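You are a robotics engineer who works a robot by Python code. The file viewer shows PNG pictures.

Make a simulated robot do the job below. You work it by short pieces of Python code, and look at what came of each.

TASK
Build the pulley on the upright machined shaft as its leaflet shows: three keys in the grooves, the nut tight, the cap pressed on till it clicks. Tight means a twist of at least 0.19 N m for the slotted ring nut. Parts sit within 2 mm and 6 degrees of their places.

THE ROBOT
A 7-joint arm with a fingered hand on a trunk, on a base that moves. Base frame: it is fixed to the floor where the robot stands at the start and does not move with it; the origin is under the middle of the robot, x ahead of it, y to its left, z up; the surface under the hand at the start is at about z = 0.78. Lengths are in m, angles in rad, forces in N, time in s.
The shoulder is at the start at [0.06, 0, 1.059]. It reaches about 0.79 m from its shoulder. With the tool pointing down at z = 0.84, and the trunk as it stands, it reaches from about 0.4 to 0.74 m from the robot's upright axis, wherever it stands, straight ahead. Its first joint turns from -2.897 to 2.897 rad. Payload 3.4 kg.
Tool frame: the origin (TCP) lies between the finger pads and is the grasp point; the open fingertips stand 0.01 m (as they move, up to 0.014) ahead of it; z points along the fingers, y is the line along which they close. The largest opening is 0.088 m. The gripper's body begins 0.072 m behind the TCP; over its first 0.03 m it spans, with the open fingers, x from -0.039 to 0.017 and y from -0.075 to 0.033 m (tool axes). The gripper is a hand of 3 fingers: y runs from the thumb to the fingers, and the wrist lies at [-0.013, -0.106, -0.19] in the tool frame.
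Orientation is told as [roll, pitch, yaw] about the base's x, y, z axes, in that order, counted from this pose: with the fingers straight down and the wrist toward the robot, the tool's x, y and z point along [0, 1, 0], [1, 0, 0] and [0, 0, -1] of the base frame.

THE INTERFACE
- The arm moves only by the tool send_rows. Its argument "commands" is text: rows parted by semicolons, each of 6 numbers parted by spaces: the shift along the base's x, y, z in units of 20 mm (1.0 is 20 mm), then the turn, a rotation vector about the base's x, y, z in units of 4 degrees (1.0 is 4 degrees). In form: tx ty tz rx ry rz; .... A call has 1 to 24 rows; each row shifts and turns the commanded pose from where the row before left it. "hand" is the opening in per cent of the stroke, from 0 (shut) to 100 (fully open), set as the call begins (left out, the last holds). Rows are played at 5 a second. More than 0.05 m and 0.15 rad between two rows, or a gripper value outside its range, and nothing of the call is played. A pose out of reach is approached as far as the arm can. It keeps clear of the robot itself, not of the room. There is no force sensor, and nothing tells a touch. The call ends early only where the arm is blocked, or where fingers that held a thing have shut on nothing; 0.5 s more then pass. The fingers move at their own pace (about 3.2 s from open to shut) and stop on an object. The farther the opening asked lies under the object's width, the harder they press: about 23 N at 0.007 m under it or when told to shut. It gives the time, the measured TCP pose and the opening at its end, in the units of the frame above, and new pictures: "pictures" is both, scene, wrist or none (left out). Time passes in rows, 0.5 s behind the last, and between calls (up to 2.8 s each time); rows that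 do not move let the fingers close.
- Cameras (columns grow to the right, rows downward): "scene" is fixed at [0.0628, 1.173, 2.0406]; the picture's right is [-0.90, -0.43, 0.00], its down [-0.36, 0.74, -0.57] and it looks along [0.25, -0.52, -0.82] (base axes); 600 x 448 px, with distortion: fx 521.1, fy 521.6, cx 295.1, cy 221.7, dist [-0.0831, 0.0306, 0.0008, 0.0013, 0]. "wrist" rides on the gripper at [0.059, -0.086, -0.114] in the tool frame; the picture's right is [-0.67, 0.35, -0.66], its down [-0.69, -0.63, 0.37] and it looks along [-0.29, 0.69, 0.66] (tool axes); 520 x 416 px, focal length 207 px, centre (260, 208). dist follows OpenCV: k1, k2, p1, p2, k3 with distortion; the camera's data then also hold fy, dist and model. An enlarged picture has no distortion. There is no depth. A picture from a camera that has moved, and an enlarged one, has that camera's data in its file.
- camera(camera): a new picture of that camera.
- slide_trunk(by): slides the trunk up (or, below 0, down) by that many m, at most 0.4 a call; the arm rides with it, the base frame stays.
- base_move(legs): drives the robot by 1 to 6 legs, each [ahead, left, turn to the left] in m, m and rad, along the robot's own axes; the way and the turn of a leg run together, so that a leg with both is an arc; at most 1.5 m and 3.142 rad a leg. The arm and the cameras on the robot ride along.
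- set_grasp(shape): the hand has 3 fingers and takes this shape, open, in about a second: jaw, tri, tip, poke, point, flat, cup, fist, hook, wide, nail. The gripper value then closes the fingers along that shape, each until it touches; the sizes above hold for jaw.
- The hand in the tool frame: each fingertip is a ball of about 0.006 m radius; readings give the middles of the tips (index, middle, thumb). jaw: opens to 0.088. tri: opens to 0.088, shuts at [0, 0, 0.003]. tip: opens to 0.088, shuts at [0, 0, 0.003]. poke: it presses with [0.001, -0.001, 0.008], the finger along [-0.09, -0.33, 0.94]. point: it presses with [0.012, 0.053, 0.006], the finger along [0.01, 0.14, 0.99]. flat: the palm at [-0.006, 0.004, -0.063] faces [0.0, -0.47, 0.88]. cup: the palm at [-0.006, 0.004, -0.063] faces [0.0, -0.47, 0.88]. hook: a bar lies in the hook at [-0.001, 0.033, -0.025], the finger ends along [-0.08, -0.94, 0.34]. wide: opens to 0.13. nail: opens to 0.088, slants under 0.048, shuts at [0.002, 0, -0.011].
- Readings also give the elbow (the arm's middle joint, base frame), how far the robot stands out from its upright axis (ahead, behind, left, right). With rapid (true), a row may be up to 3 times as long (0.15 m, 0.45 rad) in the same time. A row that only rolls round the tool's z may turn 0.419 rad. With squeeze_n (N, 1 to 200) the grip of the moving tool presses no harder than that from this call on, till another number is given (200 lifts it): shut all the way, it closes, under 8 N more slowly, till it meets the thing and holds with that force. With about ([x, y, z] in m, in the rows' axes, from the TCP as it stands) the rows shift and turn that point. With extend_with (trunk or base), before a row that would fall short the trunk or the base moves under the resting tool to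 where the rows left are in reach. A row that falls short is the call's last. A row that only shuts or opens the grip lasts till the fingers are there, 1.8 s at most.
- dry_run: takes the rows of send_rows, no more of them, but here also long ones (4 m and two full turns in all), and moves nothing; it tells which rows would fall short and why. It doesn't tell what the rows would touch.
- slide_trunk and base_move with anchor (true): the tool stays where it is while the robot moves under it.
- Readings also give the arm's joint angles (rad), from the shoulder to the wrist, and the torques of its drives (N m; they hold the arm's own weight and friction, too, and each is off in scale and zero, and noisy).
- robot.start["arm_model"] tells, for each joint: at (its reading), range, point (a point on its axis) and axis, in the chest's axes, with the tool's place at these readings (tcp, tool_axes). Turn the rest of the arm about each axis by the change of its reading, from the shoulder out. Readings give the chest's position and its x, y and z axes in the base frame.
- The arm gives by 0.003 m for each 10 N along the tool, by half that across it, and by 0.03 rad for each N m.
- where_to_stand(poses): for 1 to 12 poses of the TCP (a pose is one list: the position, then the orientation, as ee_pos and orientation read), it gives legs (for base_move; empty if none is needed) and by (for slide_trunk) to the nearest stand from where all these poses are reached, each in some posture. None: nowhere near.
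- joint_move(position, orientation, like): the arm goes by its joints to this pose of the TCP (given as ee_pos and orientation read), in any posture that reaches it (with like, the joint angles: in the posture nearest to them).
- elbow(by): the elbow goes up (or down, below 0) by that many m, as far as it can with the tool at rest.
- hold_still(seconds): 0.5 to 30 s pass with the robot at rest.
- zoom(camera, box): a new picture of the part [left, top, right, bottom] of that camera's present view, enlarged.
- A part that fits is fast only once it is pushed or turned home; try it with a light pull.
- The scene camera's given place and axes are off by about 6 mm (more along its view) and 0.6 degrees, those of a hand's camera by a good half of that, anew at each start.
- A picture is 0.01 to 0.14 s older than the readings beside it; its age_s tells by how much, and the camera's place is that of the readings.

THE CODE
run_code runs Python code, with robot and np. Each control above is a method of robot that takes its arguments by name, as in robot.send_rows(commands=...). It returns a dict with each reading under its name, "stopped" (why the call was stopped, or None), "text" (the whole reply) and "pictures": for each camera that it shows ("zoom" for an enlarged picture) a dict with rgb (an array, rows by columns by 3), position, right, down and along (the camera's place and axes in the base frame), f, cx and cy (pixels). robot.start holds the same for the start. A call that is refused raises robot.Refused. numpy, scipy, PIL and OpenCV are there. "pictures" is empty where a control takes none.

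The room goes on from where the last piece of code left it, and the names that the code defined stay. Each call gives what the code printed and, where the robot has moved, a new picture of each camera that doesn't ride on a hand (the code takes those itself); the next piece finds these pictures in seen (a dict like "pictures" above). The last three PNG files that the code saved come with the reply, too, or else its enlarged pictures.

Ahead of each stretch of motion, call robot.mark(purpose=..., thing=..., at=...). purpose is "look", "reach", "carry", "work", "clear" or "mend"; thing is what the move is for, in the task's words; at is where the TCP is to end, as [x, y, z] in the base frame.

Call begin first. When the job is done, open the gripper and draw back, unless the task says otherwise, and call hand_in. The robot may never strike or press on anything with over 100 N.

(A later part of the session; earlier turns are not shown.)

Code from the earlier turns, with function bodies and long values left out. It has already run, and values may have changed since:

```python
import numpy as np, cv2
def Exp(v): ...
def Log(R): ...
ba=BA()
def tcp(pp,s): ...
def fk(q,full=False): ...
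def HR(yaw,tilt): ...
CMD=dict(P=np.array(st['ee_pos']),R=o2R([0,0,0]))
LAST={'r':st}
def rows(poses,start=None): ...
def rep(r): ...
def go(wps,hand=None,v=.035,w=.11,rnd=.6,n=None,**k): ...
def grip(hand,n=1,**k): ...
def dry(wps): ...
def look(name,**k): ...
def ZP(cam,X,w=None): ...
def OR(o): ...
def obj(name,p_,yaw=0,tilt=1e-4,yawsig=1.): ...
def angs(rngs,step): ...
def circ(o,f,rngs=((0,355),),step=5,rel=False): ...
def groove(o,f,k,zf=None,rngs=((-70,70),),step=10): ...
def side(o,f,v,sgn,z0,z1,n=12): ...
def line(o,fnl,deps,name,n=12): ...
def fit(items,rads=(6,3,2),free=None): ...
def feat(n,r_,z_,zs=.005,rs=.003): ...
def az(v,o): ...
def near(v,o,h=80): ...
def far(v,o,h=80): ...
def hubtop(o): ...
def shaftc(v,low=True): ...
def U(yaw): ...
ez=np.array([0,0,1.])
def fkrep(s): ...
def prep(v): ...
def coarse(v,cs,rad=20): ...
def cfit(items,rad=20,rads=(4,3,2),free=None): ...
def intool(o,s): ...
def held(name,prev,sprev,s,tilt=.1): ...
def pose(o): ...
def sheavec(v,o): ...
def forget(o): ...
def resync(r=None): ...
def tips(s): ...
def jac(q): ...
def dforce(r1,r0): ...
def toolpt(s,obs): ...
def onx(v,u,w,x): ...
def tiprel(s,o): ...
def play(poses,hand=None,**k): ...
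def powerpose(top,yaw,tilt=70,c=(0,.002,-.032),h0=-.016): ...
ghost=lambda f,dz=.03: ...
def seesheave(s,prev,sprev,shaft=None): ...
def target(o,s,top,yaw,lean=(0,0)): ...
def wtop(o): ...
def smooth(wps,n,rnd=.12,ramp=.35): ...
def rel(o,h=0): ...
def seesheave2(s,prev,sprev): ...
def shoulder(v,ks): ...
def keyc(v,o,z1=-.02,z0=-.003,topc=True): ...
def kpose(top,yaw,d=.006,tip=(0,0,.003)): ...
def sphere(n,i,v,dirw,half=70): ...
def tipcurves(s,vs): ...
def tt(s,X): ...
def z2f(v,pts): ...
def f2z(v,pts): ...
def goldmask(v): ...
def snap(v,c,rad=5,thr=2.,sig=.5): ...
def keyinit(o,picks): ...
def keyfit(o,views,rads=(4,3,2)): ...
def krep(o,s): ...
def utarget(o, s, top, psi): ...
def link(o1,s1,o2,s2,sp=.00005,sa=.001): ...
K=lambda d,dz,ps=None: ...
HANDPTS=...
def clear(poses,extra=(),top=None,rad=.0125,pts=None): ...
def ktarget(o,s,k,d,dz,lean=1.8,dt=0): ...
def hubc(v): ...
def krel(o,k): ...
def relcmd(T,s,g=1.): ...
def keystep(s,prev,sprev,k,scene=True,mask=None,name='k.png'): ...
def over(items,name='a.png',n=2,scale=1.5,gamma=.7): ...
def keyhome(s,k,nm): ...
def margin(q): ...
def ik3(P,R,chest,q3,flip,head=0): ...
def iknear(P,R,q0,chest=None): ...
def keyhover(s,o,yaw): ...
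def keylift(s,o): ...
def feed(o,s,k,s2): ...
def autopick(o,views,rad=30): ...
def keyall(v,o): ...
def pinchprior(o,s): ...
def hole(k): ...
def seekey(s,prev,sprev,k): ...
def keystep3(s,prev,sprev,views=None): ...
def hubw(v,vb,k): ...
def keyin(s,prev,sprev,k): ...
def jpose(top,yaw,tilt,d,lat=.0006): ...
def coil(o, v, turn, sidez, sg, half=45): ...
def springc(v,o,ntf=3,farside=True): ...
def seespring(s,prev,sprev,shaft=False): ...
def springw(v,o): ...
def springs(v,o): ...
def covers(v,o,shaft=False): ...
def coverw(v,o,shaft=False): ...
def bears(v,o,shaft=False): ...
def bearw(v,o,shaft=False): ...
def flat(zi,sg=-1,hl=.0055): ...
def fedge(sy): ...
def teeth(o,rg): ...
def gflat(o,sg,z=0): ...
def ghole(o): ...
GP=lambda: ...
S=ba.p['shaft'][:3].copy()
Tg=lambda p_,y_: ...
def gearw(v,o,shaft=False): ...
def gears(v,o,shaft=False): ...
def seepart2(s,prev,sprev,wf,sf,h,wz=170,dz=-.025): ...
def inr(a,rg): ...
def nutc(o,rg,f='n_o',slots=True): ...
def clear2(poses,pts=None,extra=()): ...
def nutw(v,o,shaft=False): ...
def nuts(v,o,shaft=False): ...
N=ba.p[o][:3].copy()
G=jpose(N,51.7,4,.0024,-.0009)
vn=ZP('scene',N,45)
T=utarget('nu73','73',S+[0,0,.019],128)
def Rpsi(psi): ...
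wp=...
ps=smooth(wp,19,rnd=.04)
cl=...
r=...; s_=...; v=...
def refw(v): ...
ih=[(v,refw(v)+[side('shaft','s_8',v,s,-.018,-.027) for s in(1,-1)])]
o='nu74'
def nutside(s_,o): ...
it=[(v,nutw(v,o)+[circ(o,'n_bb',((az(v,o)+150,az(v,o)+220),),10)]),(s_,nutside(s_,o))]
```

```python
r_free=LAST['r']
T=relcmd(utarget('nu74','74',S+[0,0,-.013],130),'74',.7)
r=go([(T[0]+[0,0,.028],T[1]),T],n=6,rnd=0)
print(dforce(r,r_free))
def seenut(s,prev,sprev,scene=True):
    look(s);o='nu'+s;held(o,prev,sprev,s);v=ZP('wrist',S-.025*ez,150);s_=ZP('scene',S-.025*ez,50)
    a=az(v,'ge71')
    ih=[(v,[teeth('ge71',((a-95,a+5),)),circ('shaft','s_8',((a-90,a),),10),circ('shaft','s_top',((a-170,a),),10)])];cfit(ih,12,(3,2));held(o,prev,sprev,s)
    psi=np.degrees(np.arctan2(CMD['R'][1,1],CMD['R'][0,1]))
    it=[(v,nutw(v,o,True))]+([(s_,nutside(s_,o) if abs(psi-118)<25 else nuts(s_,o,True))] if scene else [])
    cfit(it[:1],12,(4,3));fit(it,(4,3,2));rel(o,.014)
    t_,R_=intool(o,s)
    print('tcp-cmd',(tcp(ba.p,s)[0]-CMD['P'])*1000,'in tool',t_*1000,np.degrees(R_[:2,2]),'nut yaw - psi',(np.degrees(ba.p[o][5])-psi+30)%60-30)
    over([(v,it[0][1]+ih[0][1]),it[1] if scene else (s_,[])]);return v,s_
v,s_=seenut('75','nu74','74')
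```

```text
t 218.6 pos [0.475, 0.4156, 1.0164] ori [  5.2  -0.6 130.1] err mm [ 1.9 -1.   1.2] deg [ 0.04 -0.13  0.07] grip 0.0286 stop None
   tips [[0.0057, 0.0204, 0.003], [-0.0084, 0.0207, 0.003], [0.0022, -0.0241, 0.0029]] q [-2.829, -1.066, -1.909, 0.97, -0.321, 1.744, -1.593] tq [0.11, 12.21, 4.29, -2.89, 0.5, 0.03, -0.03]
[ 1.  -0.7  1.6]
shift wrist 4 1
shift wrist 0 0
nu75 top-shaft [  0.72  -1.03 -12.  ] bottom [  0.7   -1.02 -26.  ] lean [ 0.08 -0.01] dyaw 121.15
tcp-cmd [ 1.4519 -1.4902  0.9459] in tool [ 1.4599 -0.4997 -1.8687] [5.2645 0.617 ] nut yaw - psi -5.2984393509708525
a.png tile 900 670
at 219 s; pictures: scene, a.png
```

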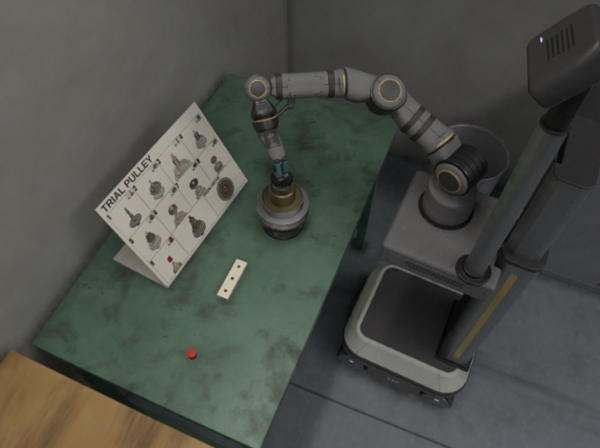

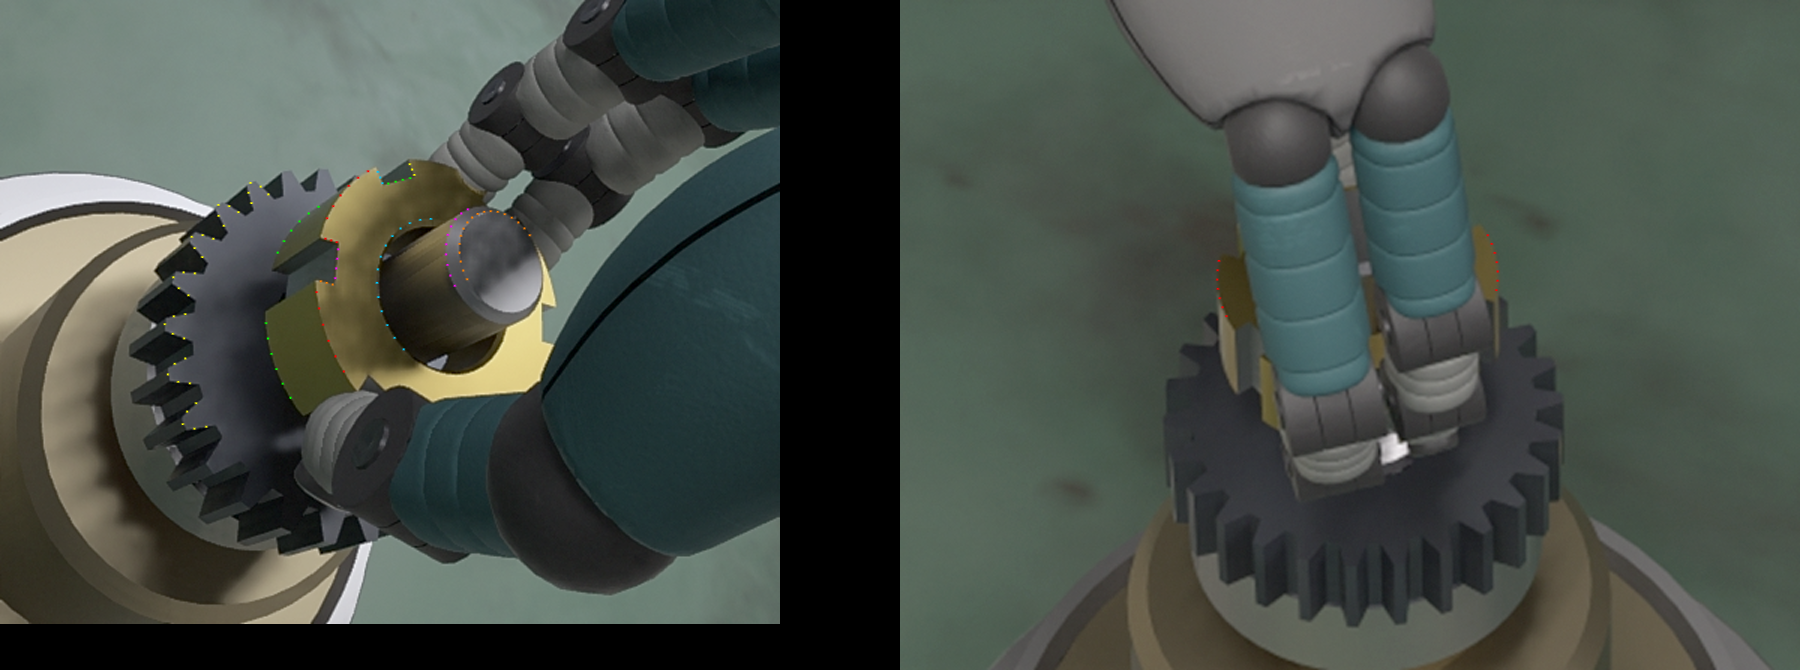

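```python
r_free=LAST['r']
T=relcmd(utarget('nu75','75',S+[0,0,-.018],130),'75',.9)
r=play([(T[0]+[0,0,.004],T[1]),(T[0]+[0,0,.002],T[1]),T]);F=dforce(r,r_free);print(F)
for i in range(4):
    if F[2]>2.5: break
    r=go([(CMD['P']-.0025*ez,None)],n=1);F=dforce(r,r_free);print(F)
v,s_=seenut('76','nu75','75')
```

```text
t 219.6 pos [0.474, 0.4167, 1.0083] ori [  5.3  -0.6 129.7] err mm [ 1.5 -0.7 -1. ] deg [-0.02  0.11 -0.26] grip 0.0285 stop None
   tips [[0.0057, 0.0204, 0.003], [-0.0084, 0.0207, 0.003], [0.0011, -0.0239, 0.002]] q [-2.817, -1.072, -1.911, 0.998, -0.325, 1.717, -1.588] tq [-0.05, 12.96, 4.97, -2.88, 0.66, -0.01, 0.0]
[ 0.  -0.5 -1.4]
t 220.2 pos [0.4738, 0.4168, 1.0078] ori [  5.2  -0.6 129.7] err mm [ 1.3 -0.6  1. ] deg [ 0.05  0.02 -0.26] grip 0.0289 stop None
   tips [[0.0057, 0.0204, 0.003], [-0.0084, 0.0207, 0.003], [0.0011, -0.0239, 0.002]] q [-2.815, -1.072, -1.909, 1.0, -0.325, 1.714, -1.59] tq [-0.24, 10.94, 3.16, -2.74, 0.07, 0.05, -0.09]
[0.  0.3 3.4]
shift wrist 2 1
shift wrist 1 1
nu76 top-shaft [  0.05  -0.05 -19.25] bottom [  0.07  -0.04 -33.25] lean [-0.08 -0.04] dyaw 121.39
tcp-cmd [ 1.1206 -1.2185  1.5525] in tool [ 1.3839 -0.789  -2.418 ] [5.321  0.6586] nut yaw - psi -4.922755429040237
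a.png tile 900 670
at 220 s; pictures: scene, a.png
```

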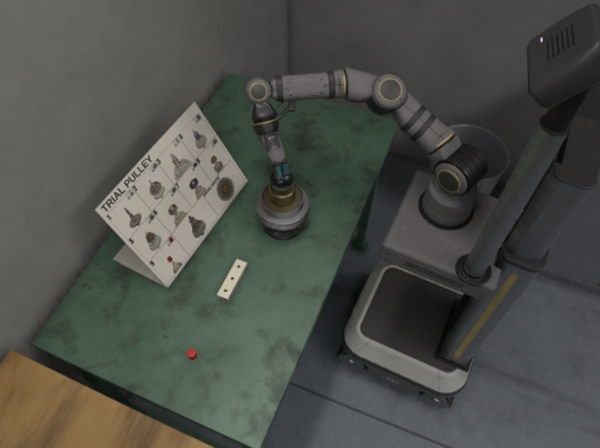

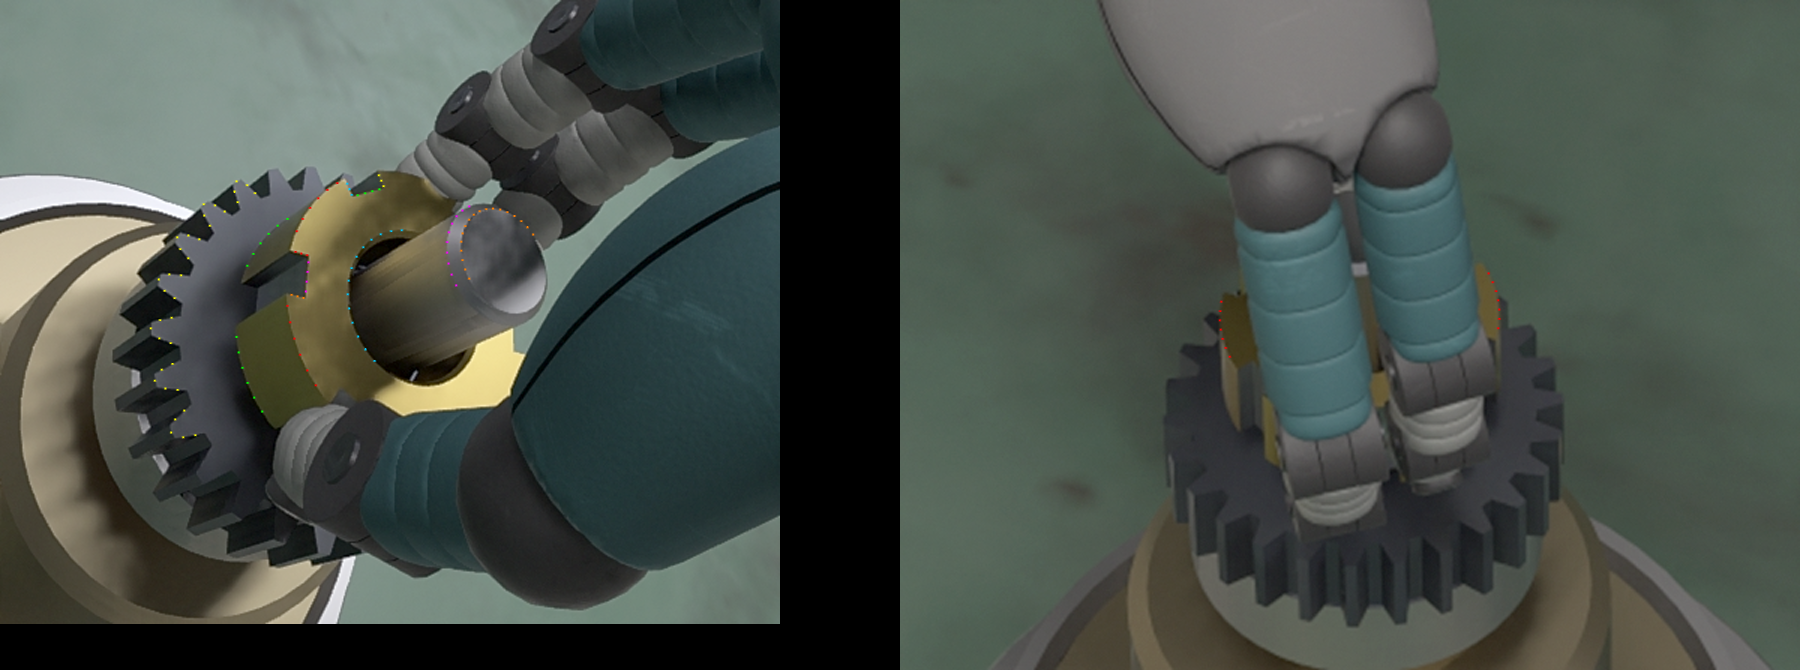

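```python
def turnps(o,s,p0,p1,z0,z1,e0,e1,step=8.):
    n=int(np.ceil(abs(p1-p0)/step))+(1 if abs(p1-p0)>24 else 0);sp=np.ones(n)
    if n>=4: sp[[0,-1]]=.5
    t=np.cumsum(sp)/sp.sum();out=[]
    for a in t:
        P_,R_=utarget(o,s,S+[0,0,(z0+a*(z1-z0))/1000],p0+a*(p1-p0));e=np.array(e0)*(1-a)+np.array(e1)*a
        out.append((P_-np.r_[e,0]/1000,R_))
    return out
P_,R_=utarget('nu76','76',S,130);print((CMD['P']-P_)*1000)
z0=(CMD['P']-P_)[2]*1000
ps=turnps('nu76','76',130,40,z0,z0-.7,(1.15,-1.2),(.8,0))
robot.mark(purpose='work',thing='slotted ring nut',at=ps[-1][0].tolist())
r=play(ps)
v,s_=seenut('77','nu76','76')
```

```text
[ -1.0172   1.1963 -20.814 ]
t 223.1 pos [0.4751, 0.4145, 1.0081] ori [ 5.  -0.7 40.1] err mm [ 1.4 -0.   2. ] deg [-0.2  -0.21  0.1 ] grip 0.0292 stop None
   tips [[0.0054, 0.0209, 0.0029], [-0.0084, 0.0207, 0.003], [0.0024, -0.0241, 0.0024]] q [-2.257, -0.347, -1.899, 1.929, 0.03, 0.517, -0.449] tq [-0.17, 4.79, 1.23, -3.67, 0.04, -0.19, -0.03]
shift wrist 4 -3
shift wrist 1 -2
nu77 top-shaft [  0.02  -0.07 -19.87] bottom [ -0.01  -0.09 -33.86] lean [0.15 0.09] dyaw 30.65
tcp-cmd [ 0.7882 -0.2169  1.4824] in tool [ 1.4797 -0.6076 -2.5776] [5.2143 0.9473] nut yaw - psi -5.739830222811591
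a.png tile 900 670
at 223 s; pictures: scene, a.png
```

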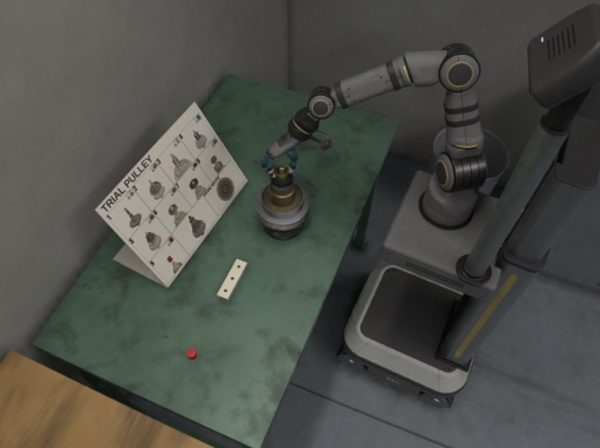

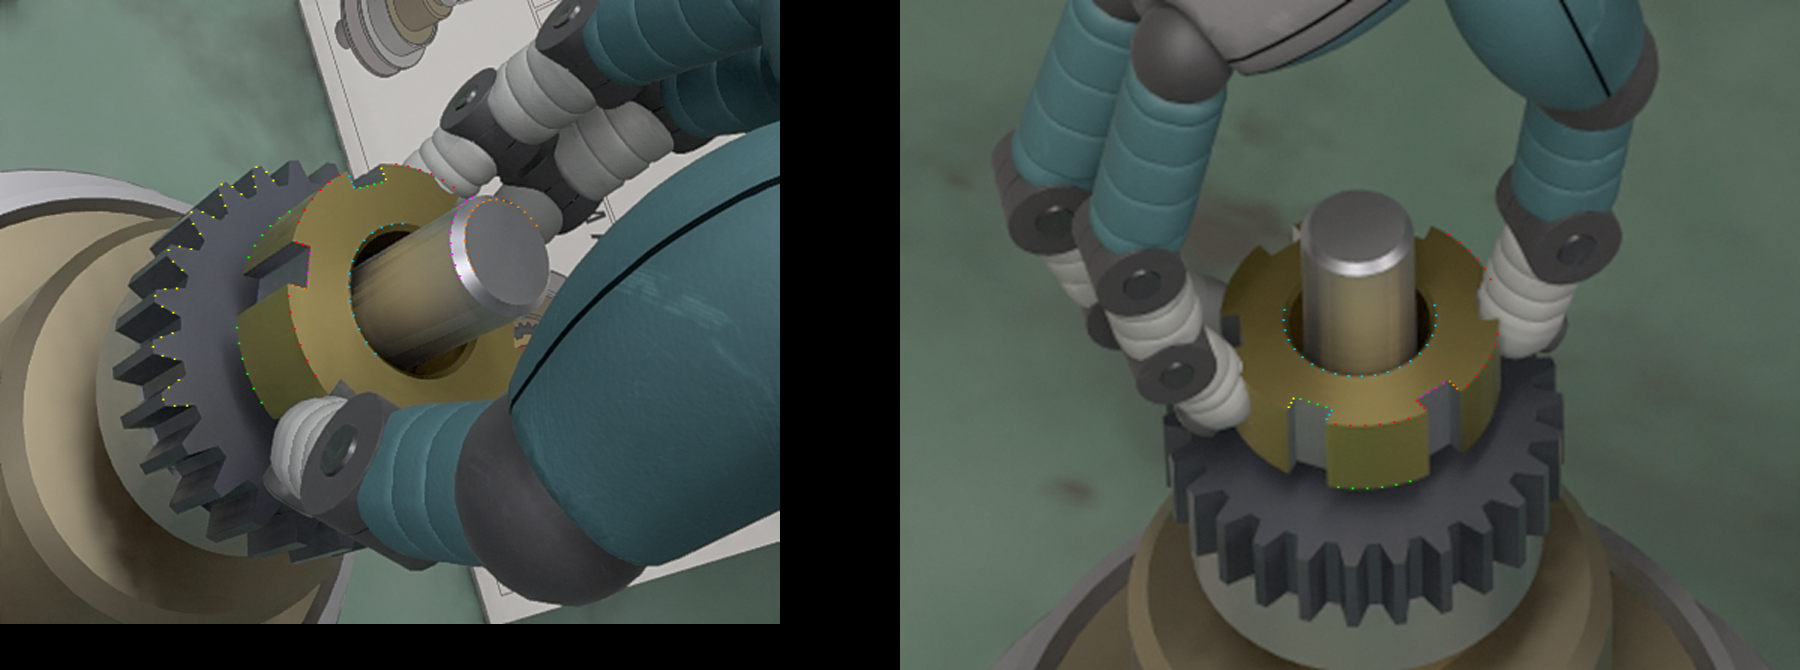

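```python
ps=turnps('nu77','77',40,-128,-21.4,-22.1,(.8,0),(.8,0),8.4)
r=dry(ps)
if 'every row' in r['text']:
    r=play(ps)
    v,s_=seenut('78','nu77','77',False)
```

```text
would fall short: row 15, 16, 17, 18, 19, 20 (row 15: joint 1, 6 at its end (1 is at the shoulder); short by 0.001 m and 0.122 rad; another posture of the arm reaches the last pose; with extend_with the robot looks for a place from which the rows are in reach)
fingertips at the last pose, as now bent (base frame): [[0.463, 0.395, 1.004], [0.453, 0.404, 1.002], [0.488, 0.432, 1.004]]
at 223 s; pictures: scene
```

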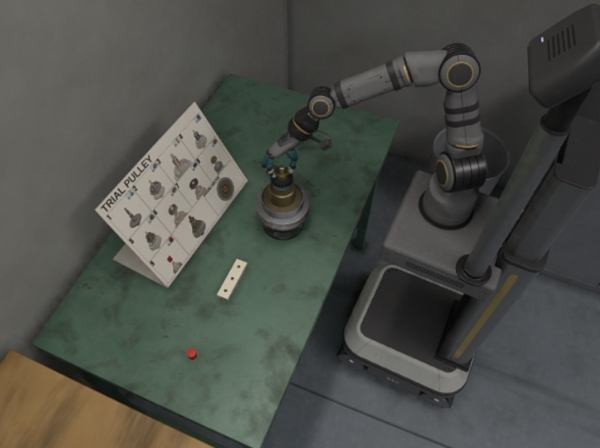

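```python
ps=turnps('nu77','77',40,-62,-21.4,-21.7,(.8,0),(.8,0),8.4)
r=dry(ps)
if 'every row' in r['text']:
    r=play(ps)
    v,s_=seenut('78','nu77','77',False)
    print(r['text'][-600:])
```

```text
every row is in reach
fingertips at the last pose, as now bent (base frame): [[0.487, 0.397, 1.004], [0.474, 0.391, 1.002], [0.463, 0.435, 1.004]]
t 226.3 pos [0.472, 0.4148, 1.009] ori [  5.6  -0.8 -61.8] err mm [0.5 1.1 3.3] deg [ 0.29 -0.23  0.24] grip 0.0295 stop None
   tips [[0.0054, 0.0209, 0.0029], [-0.0084, 0.0207, 0.003], [-0.0001, -0.0243, 0.0017]] q [-2.857, -0.719, -1.864, 1.655, -1.283, 1.66, 2.281] tq [-0.99, 7.39, 3.57, -3.51, -0.01, -0.13, 0.0]
shift wrist 6 4
shift wrist 3 3
nu78 top-shaft [ -0.01   0.56 -19.44] bottom [ -0.05   0.53 -33.44] lean [0.13 0.15] dyaw -68.63
tcp-cmd [1.5045 0.9782 2.1064] in tool [ 0.7216 -0.6307 -2.8615] [5.7787 0.9179] nut yaw - psi -3.027731785991705
a.png tile 900 670
grip_width: 0.0295
shape: jaw
fingertips: [[0.0054, 0.0209, 0.0029], [-0.0084, 0.0207, 0.003], [-0.0001, -0.0243, 0.0017]]
joint angles: [-2.857, -0.719, -1.864, 1.655, -1.283, 1.66, 2.281]
joint torques: [-0.99, 7.39, 3.57, -3.51, -0.01, -0.13, 0.0]
elbow: [0.2411, 0.2283, 1.2471]
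joints allow a turn about the tool's z of: [0.175, -3.84]
trunk travel left (down, up): [-0.532, 0.058]
robot x, y, heading: [-0.0013, 0.2456, 0.003]
stands out: [0.504, 0.245, 0.304, 0.262]
chest position: [-0.0006, 0.2476, 1.0588]
chest axes: [[1.0, 0.0016, 0.0002], [-0.0016, 1.0, -0.0005], [-0.0002, 0.0005, 1.0]]
at 226 s; pictures: scene, a.png
```

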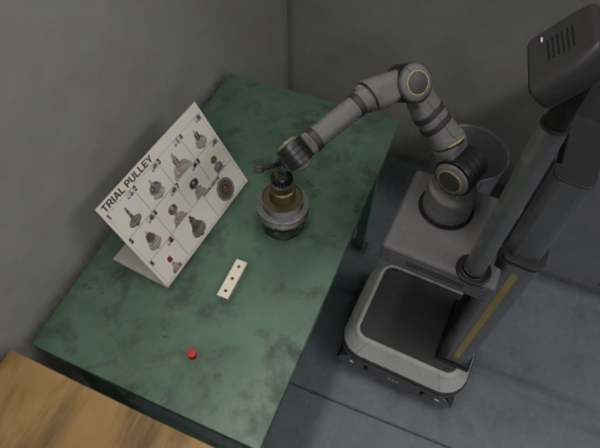

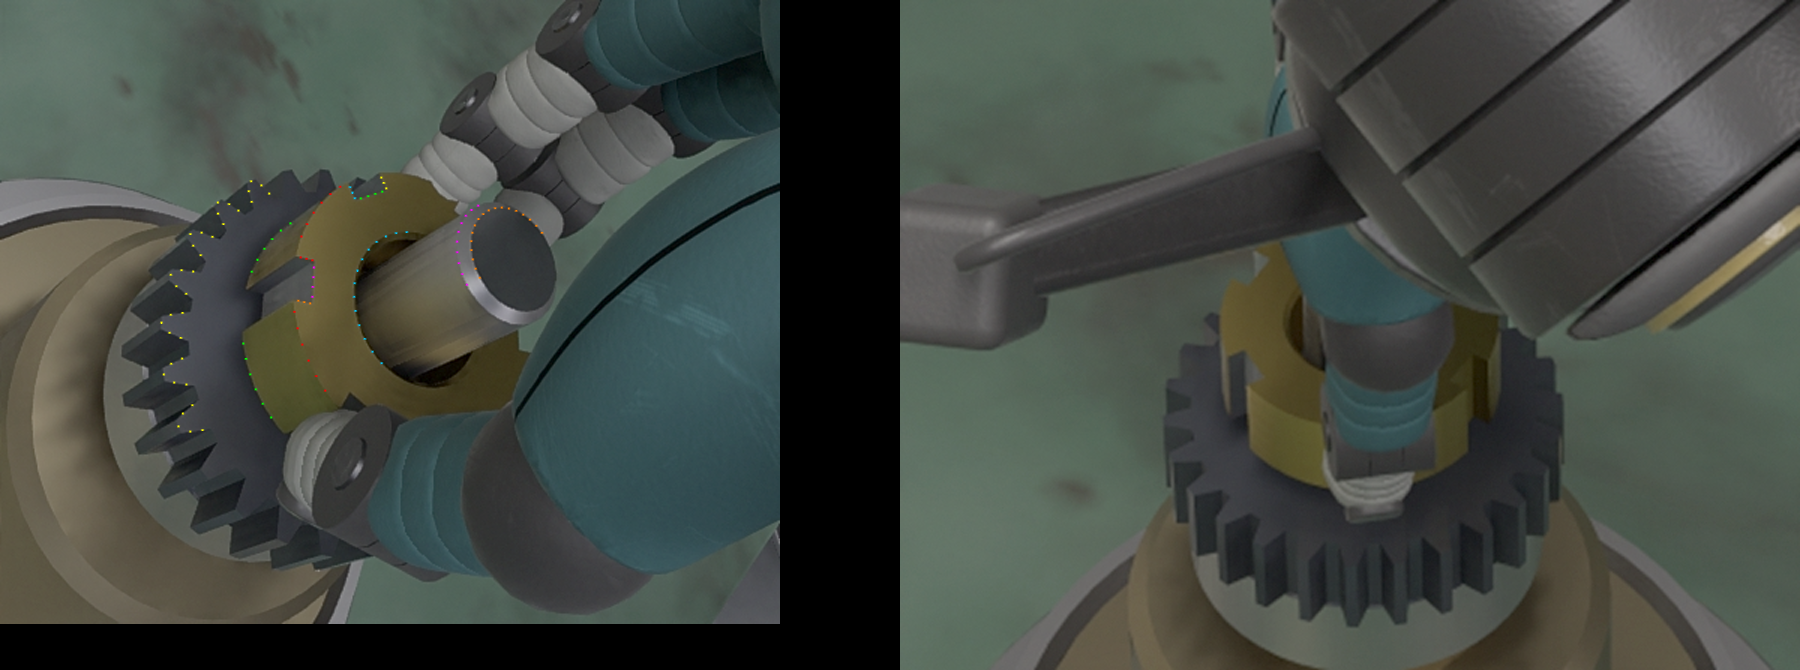

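```python
def onaxis(o,sp=.00004,sa=.001):
    ba.obs('axis '+o,lambda pp:np.r_[(pp[o][:2]-pp['shaft'][:2])/sp,(pp[o][3:5]-pp['shaft'][3:5])/sa],[o,'shaft'],0)
o='nu78';a=az(s_,o);print(a)
sc=nutc(o,((a-100,a-20),(a+20,a+100)))+nutc(o,((a-50,a+50),),'n_ob',False)
fit([(s_,sc)],(4,3,2));rel(o,.014)
for o in('nu76','nu77','nu78'): onaxis(o)
ba.solve(None,it=5)
for o in('nu76','nu77','nu78'): rel(o,.014)
over([(s_,sc)],n=1,scale=2)
```

```text
118.53276543984575
nu78 top-shaft [  0.01   0.12 -20.03] bottom [  0.03   0.06 -34.03] lean [-0.09  0.24] dyaw -68.55
nu76 top-shaft [  0.01   0.   -19.34] bottom [  0.01   0.   -33.34] lean [-0. -0.] dyaw 121.43
nu77 top-shaft [  0.    -0.02 -19.81] bottom [  0.    -0.02 -33.81] lean [0.01 0.  ] dyaw 30.72
nu78 top-shaft [  0.01   0.01 -20.19] bottom [  0.01   0.01 -34.19] lean [-0.    0.01] dyaw -68.58
a.png tile 1200 894
at 226 s; pictures: a.png
```

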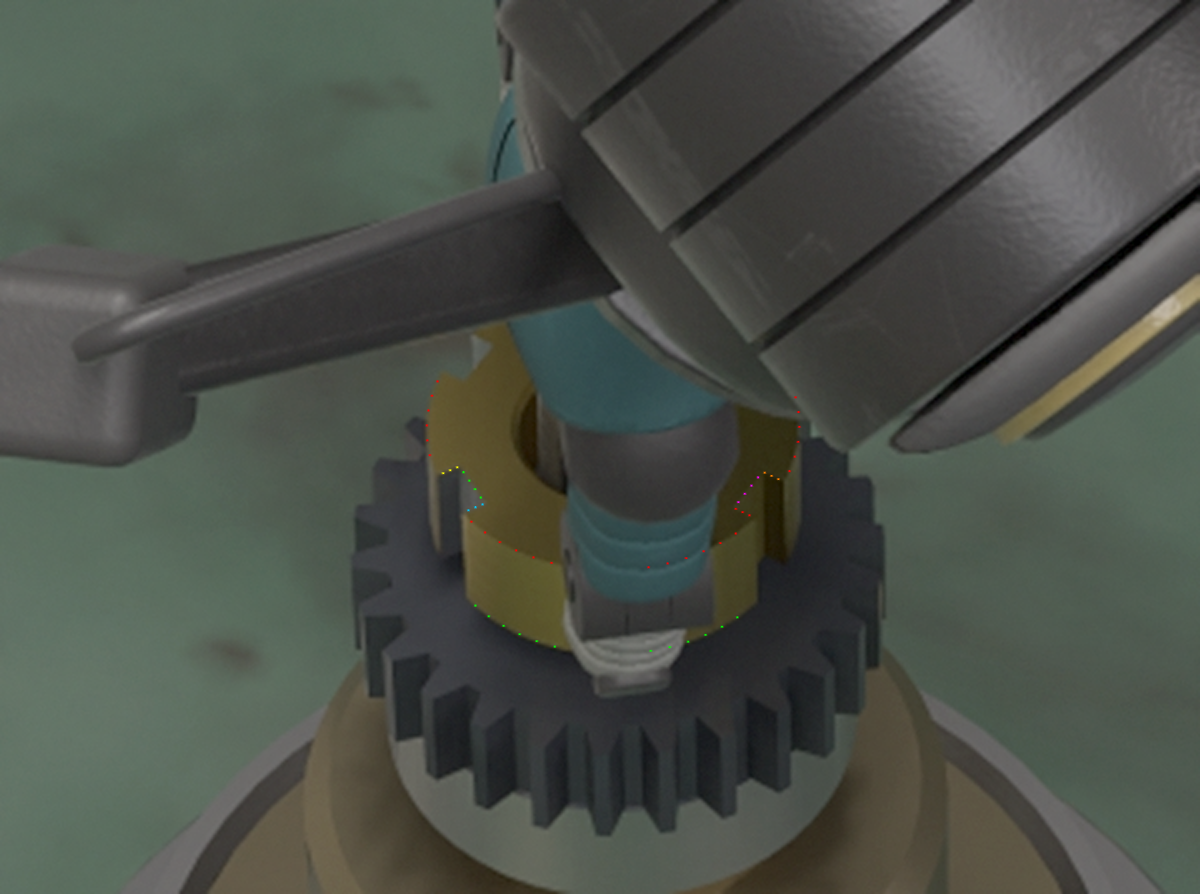

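```python
def npose(psi,ztop,depth=2.0):
    R_=HR(psi,0);e=np.array([.9,np.interp(psi,[-60,40,130],[.8,-.1,-1.1]),0])/1000
    return S+[0,0,(ztop-depth)/1000]-R_@[-.0003,-.0006,0]-e,R_
def sweep(p0,p1,z0,z1,step=8.5,first=None):
    n=int(np.ceil(abs(p1-p0)/step))+(1 if abs(p1-p0)>24 else 0);sp=np.ones(n)
    if n>=4: sp[[0,-1]]=.5
    t=np.cumsum(sp)/sp.sum();out=[];A=npose(p0,z0);dP=CMD['P']-A[0];dR=Log(A[1].T@CMD['R'])
    for a in t:
        P_,R_=npose(p0+a*(p1-p0),z0+a*(z1-z0));b=max(0,1-a*2)
        out.append((P_+b*dP,R_@Exp(b*dR)))
    return out
def psi_now(): return np.degrees(np.arctan2(CMD['R'][1,1],CMD['R'][0,1]))
NUT=dict(z=-20.19,yaw=-64.9,tot=190.)
def seenut2(s,z,yaw,show=True):
    look(s);o='nu'+s;obj(o,S+[0,0,z/1000],yaw,.1);onaxis(o);v=ZP('wrist',S-.028*ez,150);s_=ZP('scene',S-.028*ez,50)
    a=az(v,'ge71')
    ih=[(v,[teeth('ge71',((a-85,a+5),)),circ('shaft','s_8',((a-90,a),),10),circ('shaft','s_top',((a-140,a),),10)])];cfit(ih,14,(3,2),)
    psi=psi_now();b=az(s_,o);y=yaw
    ok=[(x-1,x+1) for x in y+30*np.arange(12) if inr(x,((b-105,b+105),)) and not inr(x,((psi-50,psi+50),(psi+155,psi+205)))]
    it=[(v,nutw(v,o,True)),(s_,nutc(o,ok)+nutc(o,[g for g in ok if inr(g[0]+1,((b-55,b+55),))],'n_ob',False))]
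    fit(it,(7,4,3,2));O=ba.p[o];z=(O[2]-ba.p['shaft'][2])*1000;y=np.degrees(O[5])
    print('nut top',round(z,2),'yaw',round(y,1),'yaw-psi',round((y-psi+30)%60-30,1),'tcp-cmd',(tcp(ba.p,s)[0]-CMD['P'])*1000,'in tool',intool(o,s)[0]*1000)
    if show: over([(v,it[0][1]+ih[0][1]),it[1]])
    return z,y
back=[(CMD['P'],CMD['R'])]+sweep(-62,118,-20.2,-20.2);print(len(back))
r=dry(back)
if 'every row' in r['text']:
    robot.mark(purpose='work',thing='slotted ring nut',at=back[-1][0].tolist())
    r=play(back,hand=60);r_open=r
    z,y=seenut2('79',-20.2,115.1)
    fw=[(CMD['P'],CMD['R'])]+sweep(118,-45,-20.2,-21.2)
    dry(fw)
```

```text
24
every row is in reach
fingertips at the last pose, as now bent (base frame): [[0.458, 0.432, 1.005], [0.471, 0.438, 1.005], [0.484, 0.395, 1.006]]
t 232.7 pos [0.4726, 0.4164, 1.0068] ori [ -0.2   0.1 118. ] err mm [ 0.9  0.2 -1.1] deg [ 0.01 -0.26 -0.03] grip 0.0523 stop None
   tips [[0.0047, 0.0319, 0.0031], [-0.0088, 0.032, 0.0022], [-0.0004, -0.0352, 0.0021]] q [-2.576, -1.229, -1.536, 1.279, -0.628, 1.518, -1.293] tq [0.31, 11.63, 5.83, -1.77, 0.53, -0.16, 0.04]
shift wrist -3 -1
nut top -20.16 yaw 115.0 yaw-psi -3.0 tcp-cmd [ 1.2547  0.3249 -0.6875] in tool [ 0.5881 -1.5191 -2.7774]
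a.png tile 900 670
every row is in reach
fingertips at the last pose, as now bent (base frame): [[0.5, 0.394, 1.003], [0.49, 0.385, 1.003], [0.45, 0.438, 1.004]]
at 233 s; pictures: scene, a.png
```

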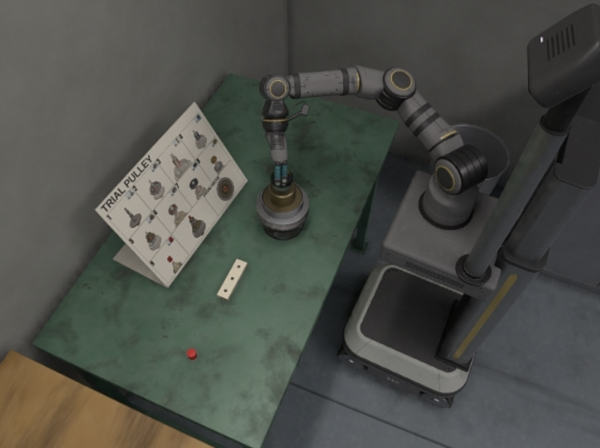

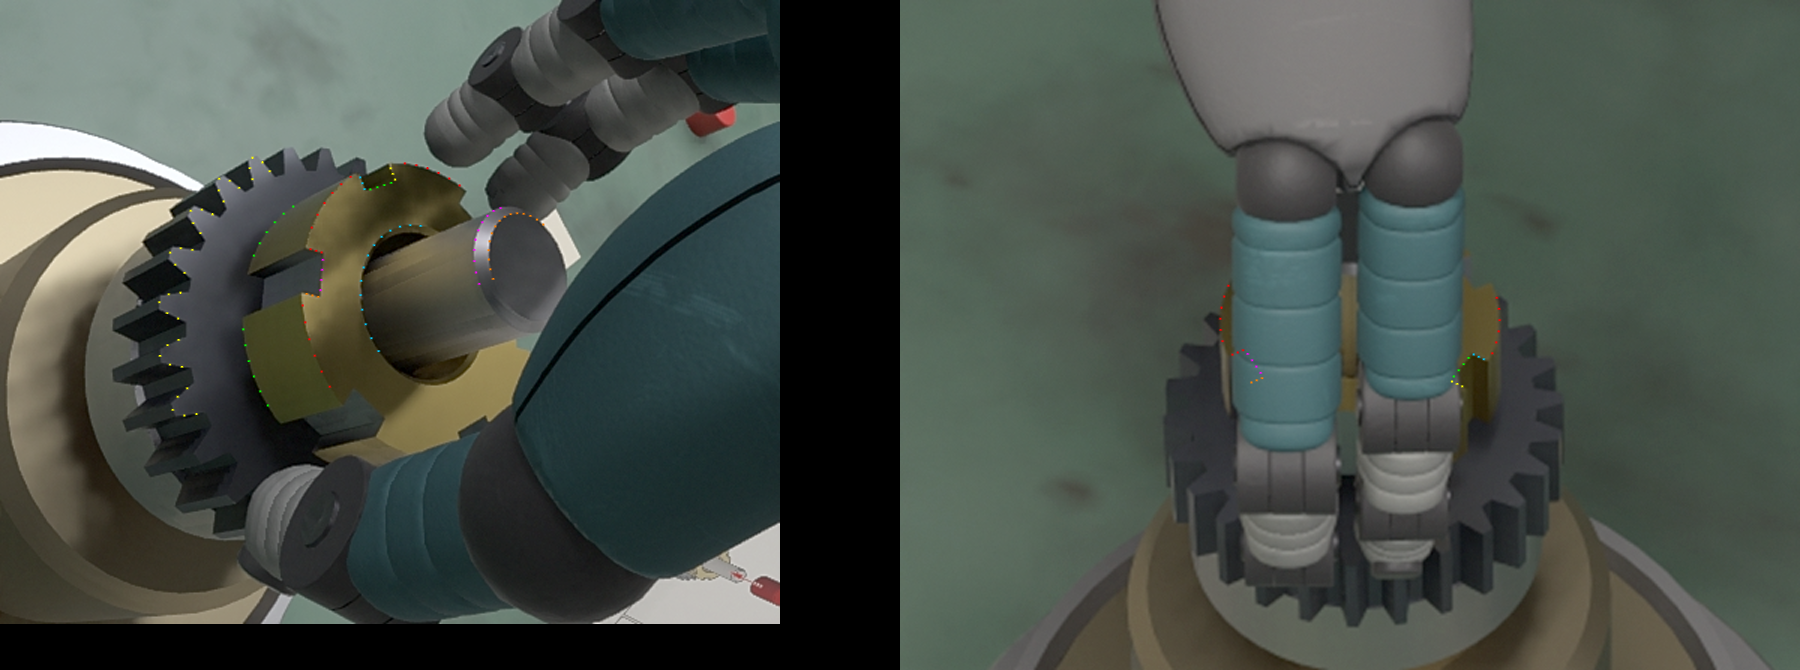

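```python
r=play(fw,hand=0)
z,y=seenut2('80',-20.9,115.0-163)
print(r['joints allow a turn about the tool\'s z of'])
```

```text
t 238.7 pos [0.4727, 0.4149, 1.0068] ori [ -0.3  -0.1 -45.1] err mm [-0.2  0.9 -0.1] deg [-0.24  0.16 -0.15] grip 0.0271 stop None
   tips [[0.0049, 0.0208, 0.0041], [-0.0097, 0.0203, 0.0031], [0.0003, -0.0236, 0.0019]] q [-2.827, -0.593, -1.936, 1.712, -1.21, 1.463, 1.957] tq [0.21, 6.68, 2.03, -3.97, -0.24, 0.11, -0.04]
shift wrist -2 5
nut top -20.86 yaw -48.7 yaw-psi -3.7 tcp-cmd [0.5956 0.3844 0.05  ] in tool [ 0.1625 -0.6418 -2.3519]
a.png tile 900 670
[0.175, -3.316]
at 239 s; pictures: scene, a.png
```

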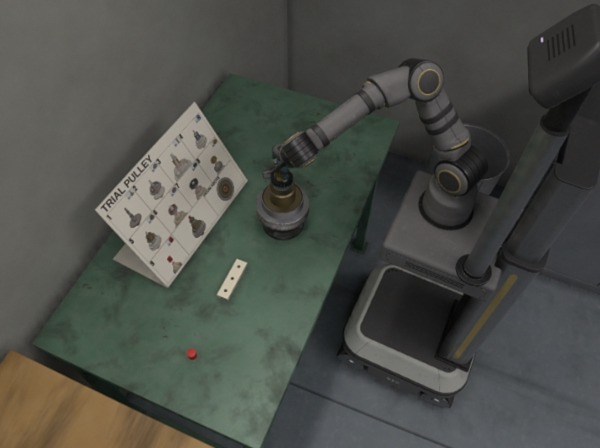

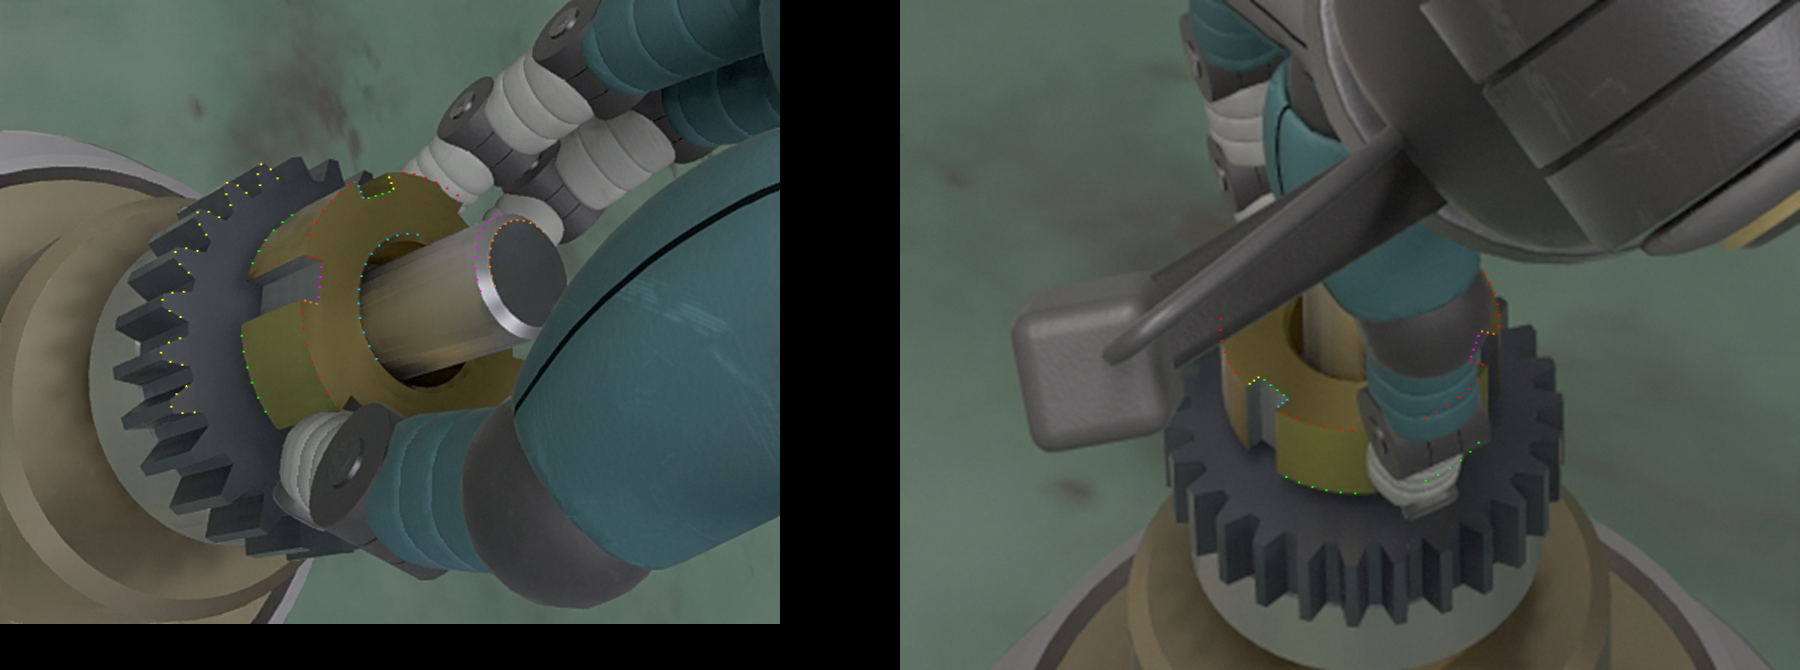

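```python
LOG=[]
def cycle(name,z,y,p0=135,p1=-45,show=False):
    back=[(CMD['P'],CMD['R'])]+sweep(psi_now(),p0,z,z)
    r=dry(back)
    if 'every row' not in r['text']: raise Exception('back')
    r=play(back,hand=60)
    if r['stopped'] or 'short' in r['text']: raise Exception('back stop')
    ro=r
    z1=z-1.5*(p0-p1)/360
    fw=[(CMD['P'],CMD['R'])]+sweep(p0,p1,z,z1-.2)
    r=dry(fw)
    if 'every row' not in r['text']: raise Exception('fw')
    r=play(fw,hand=0)
    if r['stopped'] or 'short' in r['text']: raise Exception('fw stop')
    z2,y2=seenut2(name,z1,p1+(y-p0+30)%60-30,show);LOG.append((name,z2,y2,ro,r))
    return z2,y2,z1
for k in (81,82,83):
    z,y,zp=cycle(str(k),z,y,show=(k==83))
    if abs(z-zp)>.2 or abs(y+45+3.7)>4: print('odd');break
```

```text
every row is in reach
fingertips at the last pose, as now bent (base frame): [[0.454, 0.427, 1.002], [0.465, 0.437, 1.003], [0.489, 0.399, 1.004]]
t 245.0 pos [0.4726, 0.416, 1.0064] ori [ -0.3  -0.1 135. ] err mm [ 1.  -0.2 -0.9] deg [ 0.24 -0.16  0.05] grip 0.0534 stop None
   tips [[0.0044, 0.0315, 0.0038], [-0.0088, 0.0318, 0.0028], [0.0006, -0.0349, 0.0029]] q [-2.723, -1.23, -1.599, 1.091, -0.6, 1.728, -1.571] tq [-0.44, 11.78, 5.09, -1.82, 0.38, 0.05, -0.04]
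every row is in reach
fingertips at the last pose, as now bent (base frame): [[0.5, 0.394, 1.002], [0.49, 0.385, 1.003], [0.45, 0.438, 1.003]]
t 251.2 pos [0.4734, 0.414, 1.005] ori [  0.2   0.  -45.1] err mm [ 0.5  0.  -1.3] deg [ 0.12 -0.12 -0.09] grip 0.0274 stop None
   tips [[0.0058, 0.0197, 0.0024], [-0.0085, 0.0187, 0.0025], [0.0, -0.0251, 0.0018]] q [-2.819, -0.599, -1.93, 1.721, -1.218, 1.454, 1.965] tq [0.09, 9.59, 3.34, -6.55, -1.37, 0.1, 0.15]
shift wrist -1 4
nut top -21.6 yaw -48.7 yaw-psi -3.7 tcp-cmd [ 1.3006 -0.1144 -1.0559] in tool [ 0.0089 -1.5234 -3.3329]
every row is in reach
fingertips at the last pose, as now bent (base frame): [[0.454, 0.426, 1.003], [0.465, 0.436, 1.003], [0.49, 0.398, 1.004]]
t 257.5 pos [0.472, 0.4173, 1.0056] ori [ -0.2  -0.1 135. ] err mm [ 0.4  1.1 -0.9] deg [ 0.2  -0.04  0.05] grip 0.0538 stop None
   tips [[0.0047, 0.0323, 0.0041], [-0.0092, 0.0322, 0.0042], [-0.0005, -0.0333, 0.0027]] q [-2.724, -1.23, -1.599, 1.089, -0.602, 1.73, -1.569] tq [-0.32, 11.74, 4.8, -1.99, 0.36, 0.06, -0.03]
every row is in reach
fingertips at the last pose, as now bent (base frame): [[0.5, 0.394, 1.002], [0.49, 0.385, 1.002], [0.451, 0.437, 1.003]]
t 263.9 pos [0.4733, 0.414, 1.0057] ori [  0.   0. -45.] err mm [0.4 0.  0.1] deg [ 0.    0.   -0.03] grip 0.0277 stop None
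   tips [[0.0043, 0.0208, 0.003], [-0.0079, 0.0186, 0.0034], [-0.0007, -0.0246, 0.0017]] q [-2.819, -0.597, -1.93, 1.723, -1.216, 1.454, 1.962] tq [-0.03, 8.66, 3.06, -5.89, -1.04, 0.12, 0.13]
shift wrist 2 3
nut top -22.39 yaw -49.4 yaw-psi -4.4 tcp-cmd [ 1.0698 -0.2893 -0.553 ] in tool [ 0.288  -1.5076 -2.817 ]
every row is in reach
fingertips at the last pose, as now bent (base frame): [[0.455, 0.427, 1.003], [0.465, 0.436, 1.003], [0.49, 0.398, 1.004]]
t 270.1 pos [0.473, 0.4147, 1.0062] ori [ -0.3   0.1 134.8] err mm [ 1.4 -1.5  0.5] deg [ 0.16 -0.24 -0.18] grip 0.0527 stop None
   tips [[0.0054, 0.0322, 0.0036], [-0.0106, 0.0322, 0.0039], [-0.0002, -0.033, 0.0029]] q [-2.721, -1.232, -1.592, 1.093, -0.606, 1.728, -1.564] tq [0.12, 12.56, 4.82, -1.81, 0.36, -0.02, -0.01]
every row is in reach
fingertips at the last pose, as now bent (base frame): [[0.5, 0.394, 1.002], [0.489, 0.384, 1.002], [0.451, 0.437, 1.003]]
t 276.3 pos [0.4749, 0.4133, 1.0043] ori [  0.1   0.3 -45. ] err mm [ 2.  -0.7 -0.5] deg [0.24 0.16 0.02] grip 0.0266 stop None
   tips [[0.0053, 0.0196, 0.0035], [-0.0102, 0.0191, 0.004], [-0.0007, -0.0245, 0.0028]] q [-2.822, -0.593, -1.936, 1.717, -1.21, 1.45, 1.957] tq [0.11, 8.64, 2.9, -5.54, -0.99, 0.16, 0.08]
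shift wrist -4 -3
nut top -23.14 yaw -49.8 yaw-psi -4.8 tcp-cmd [ 1.2532 -0.2531  0.8963] in tool [ 0.1237 -1.5828 -1.3634]
a.png tile 900 670
at 276 s; pictures: scene, a.png
```

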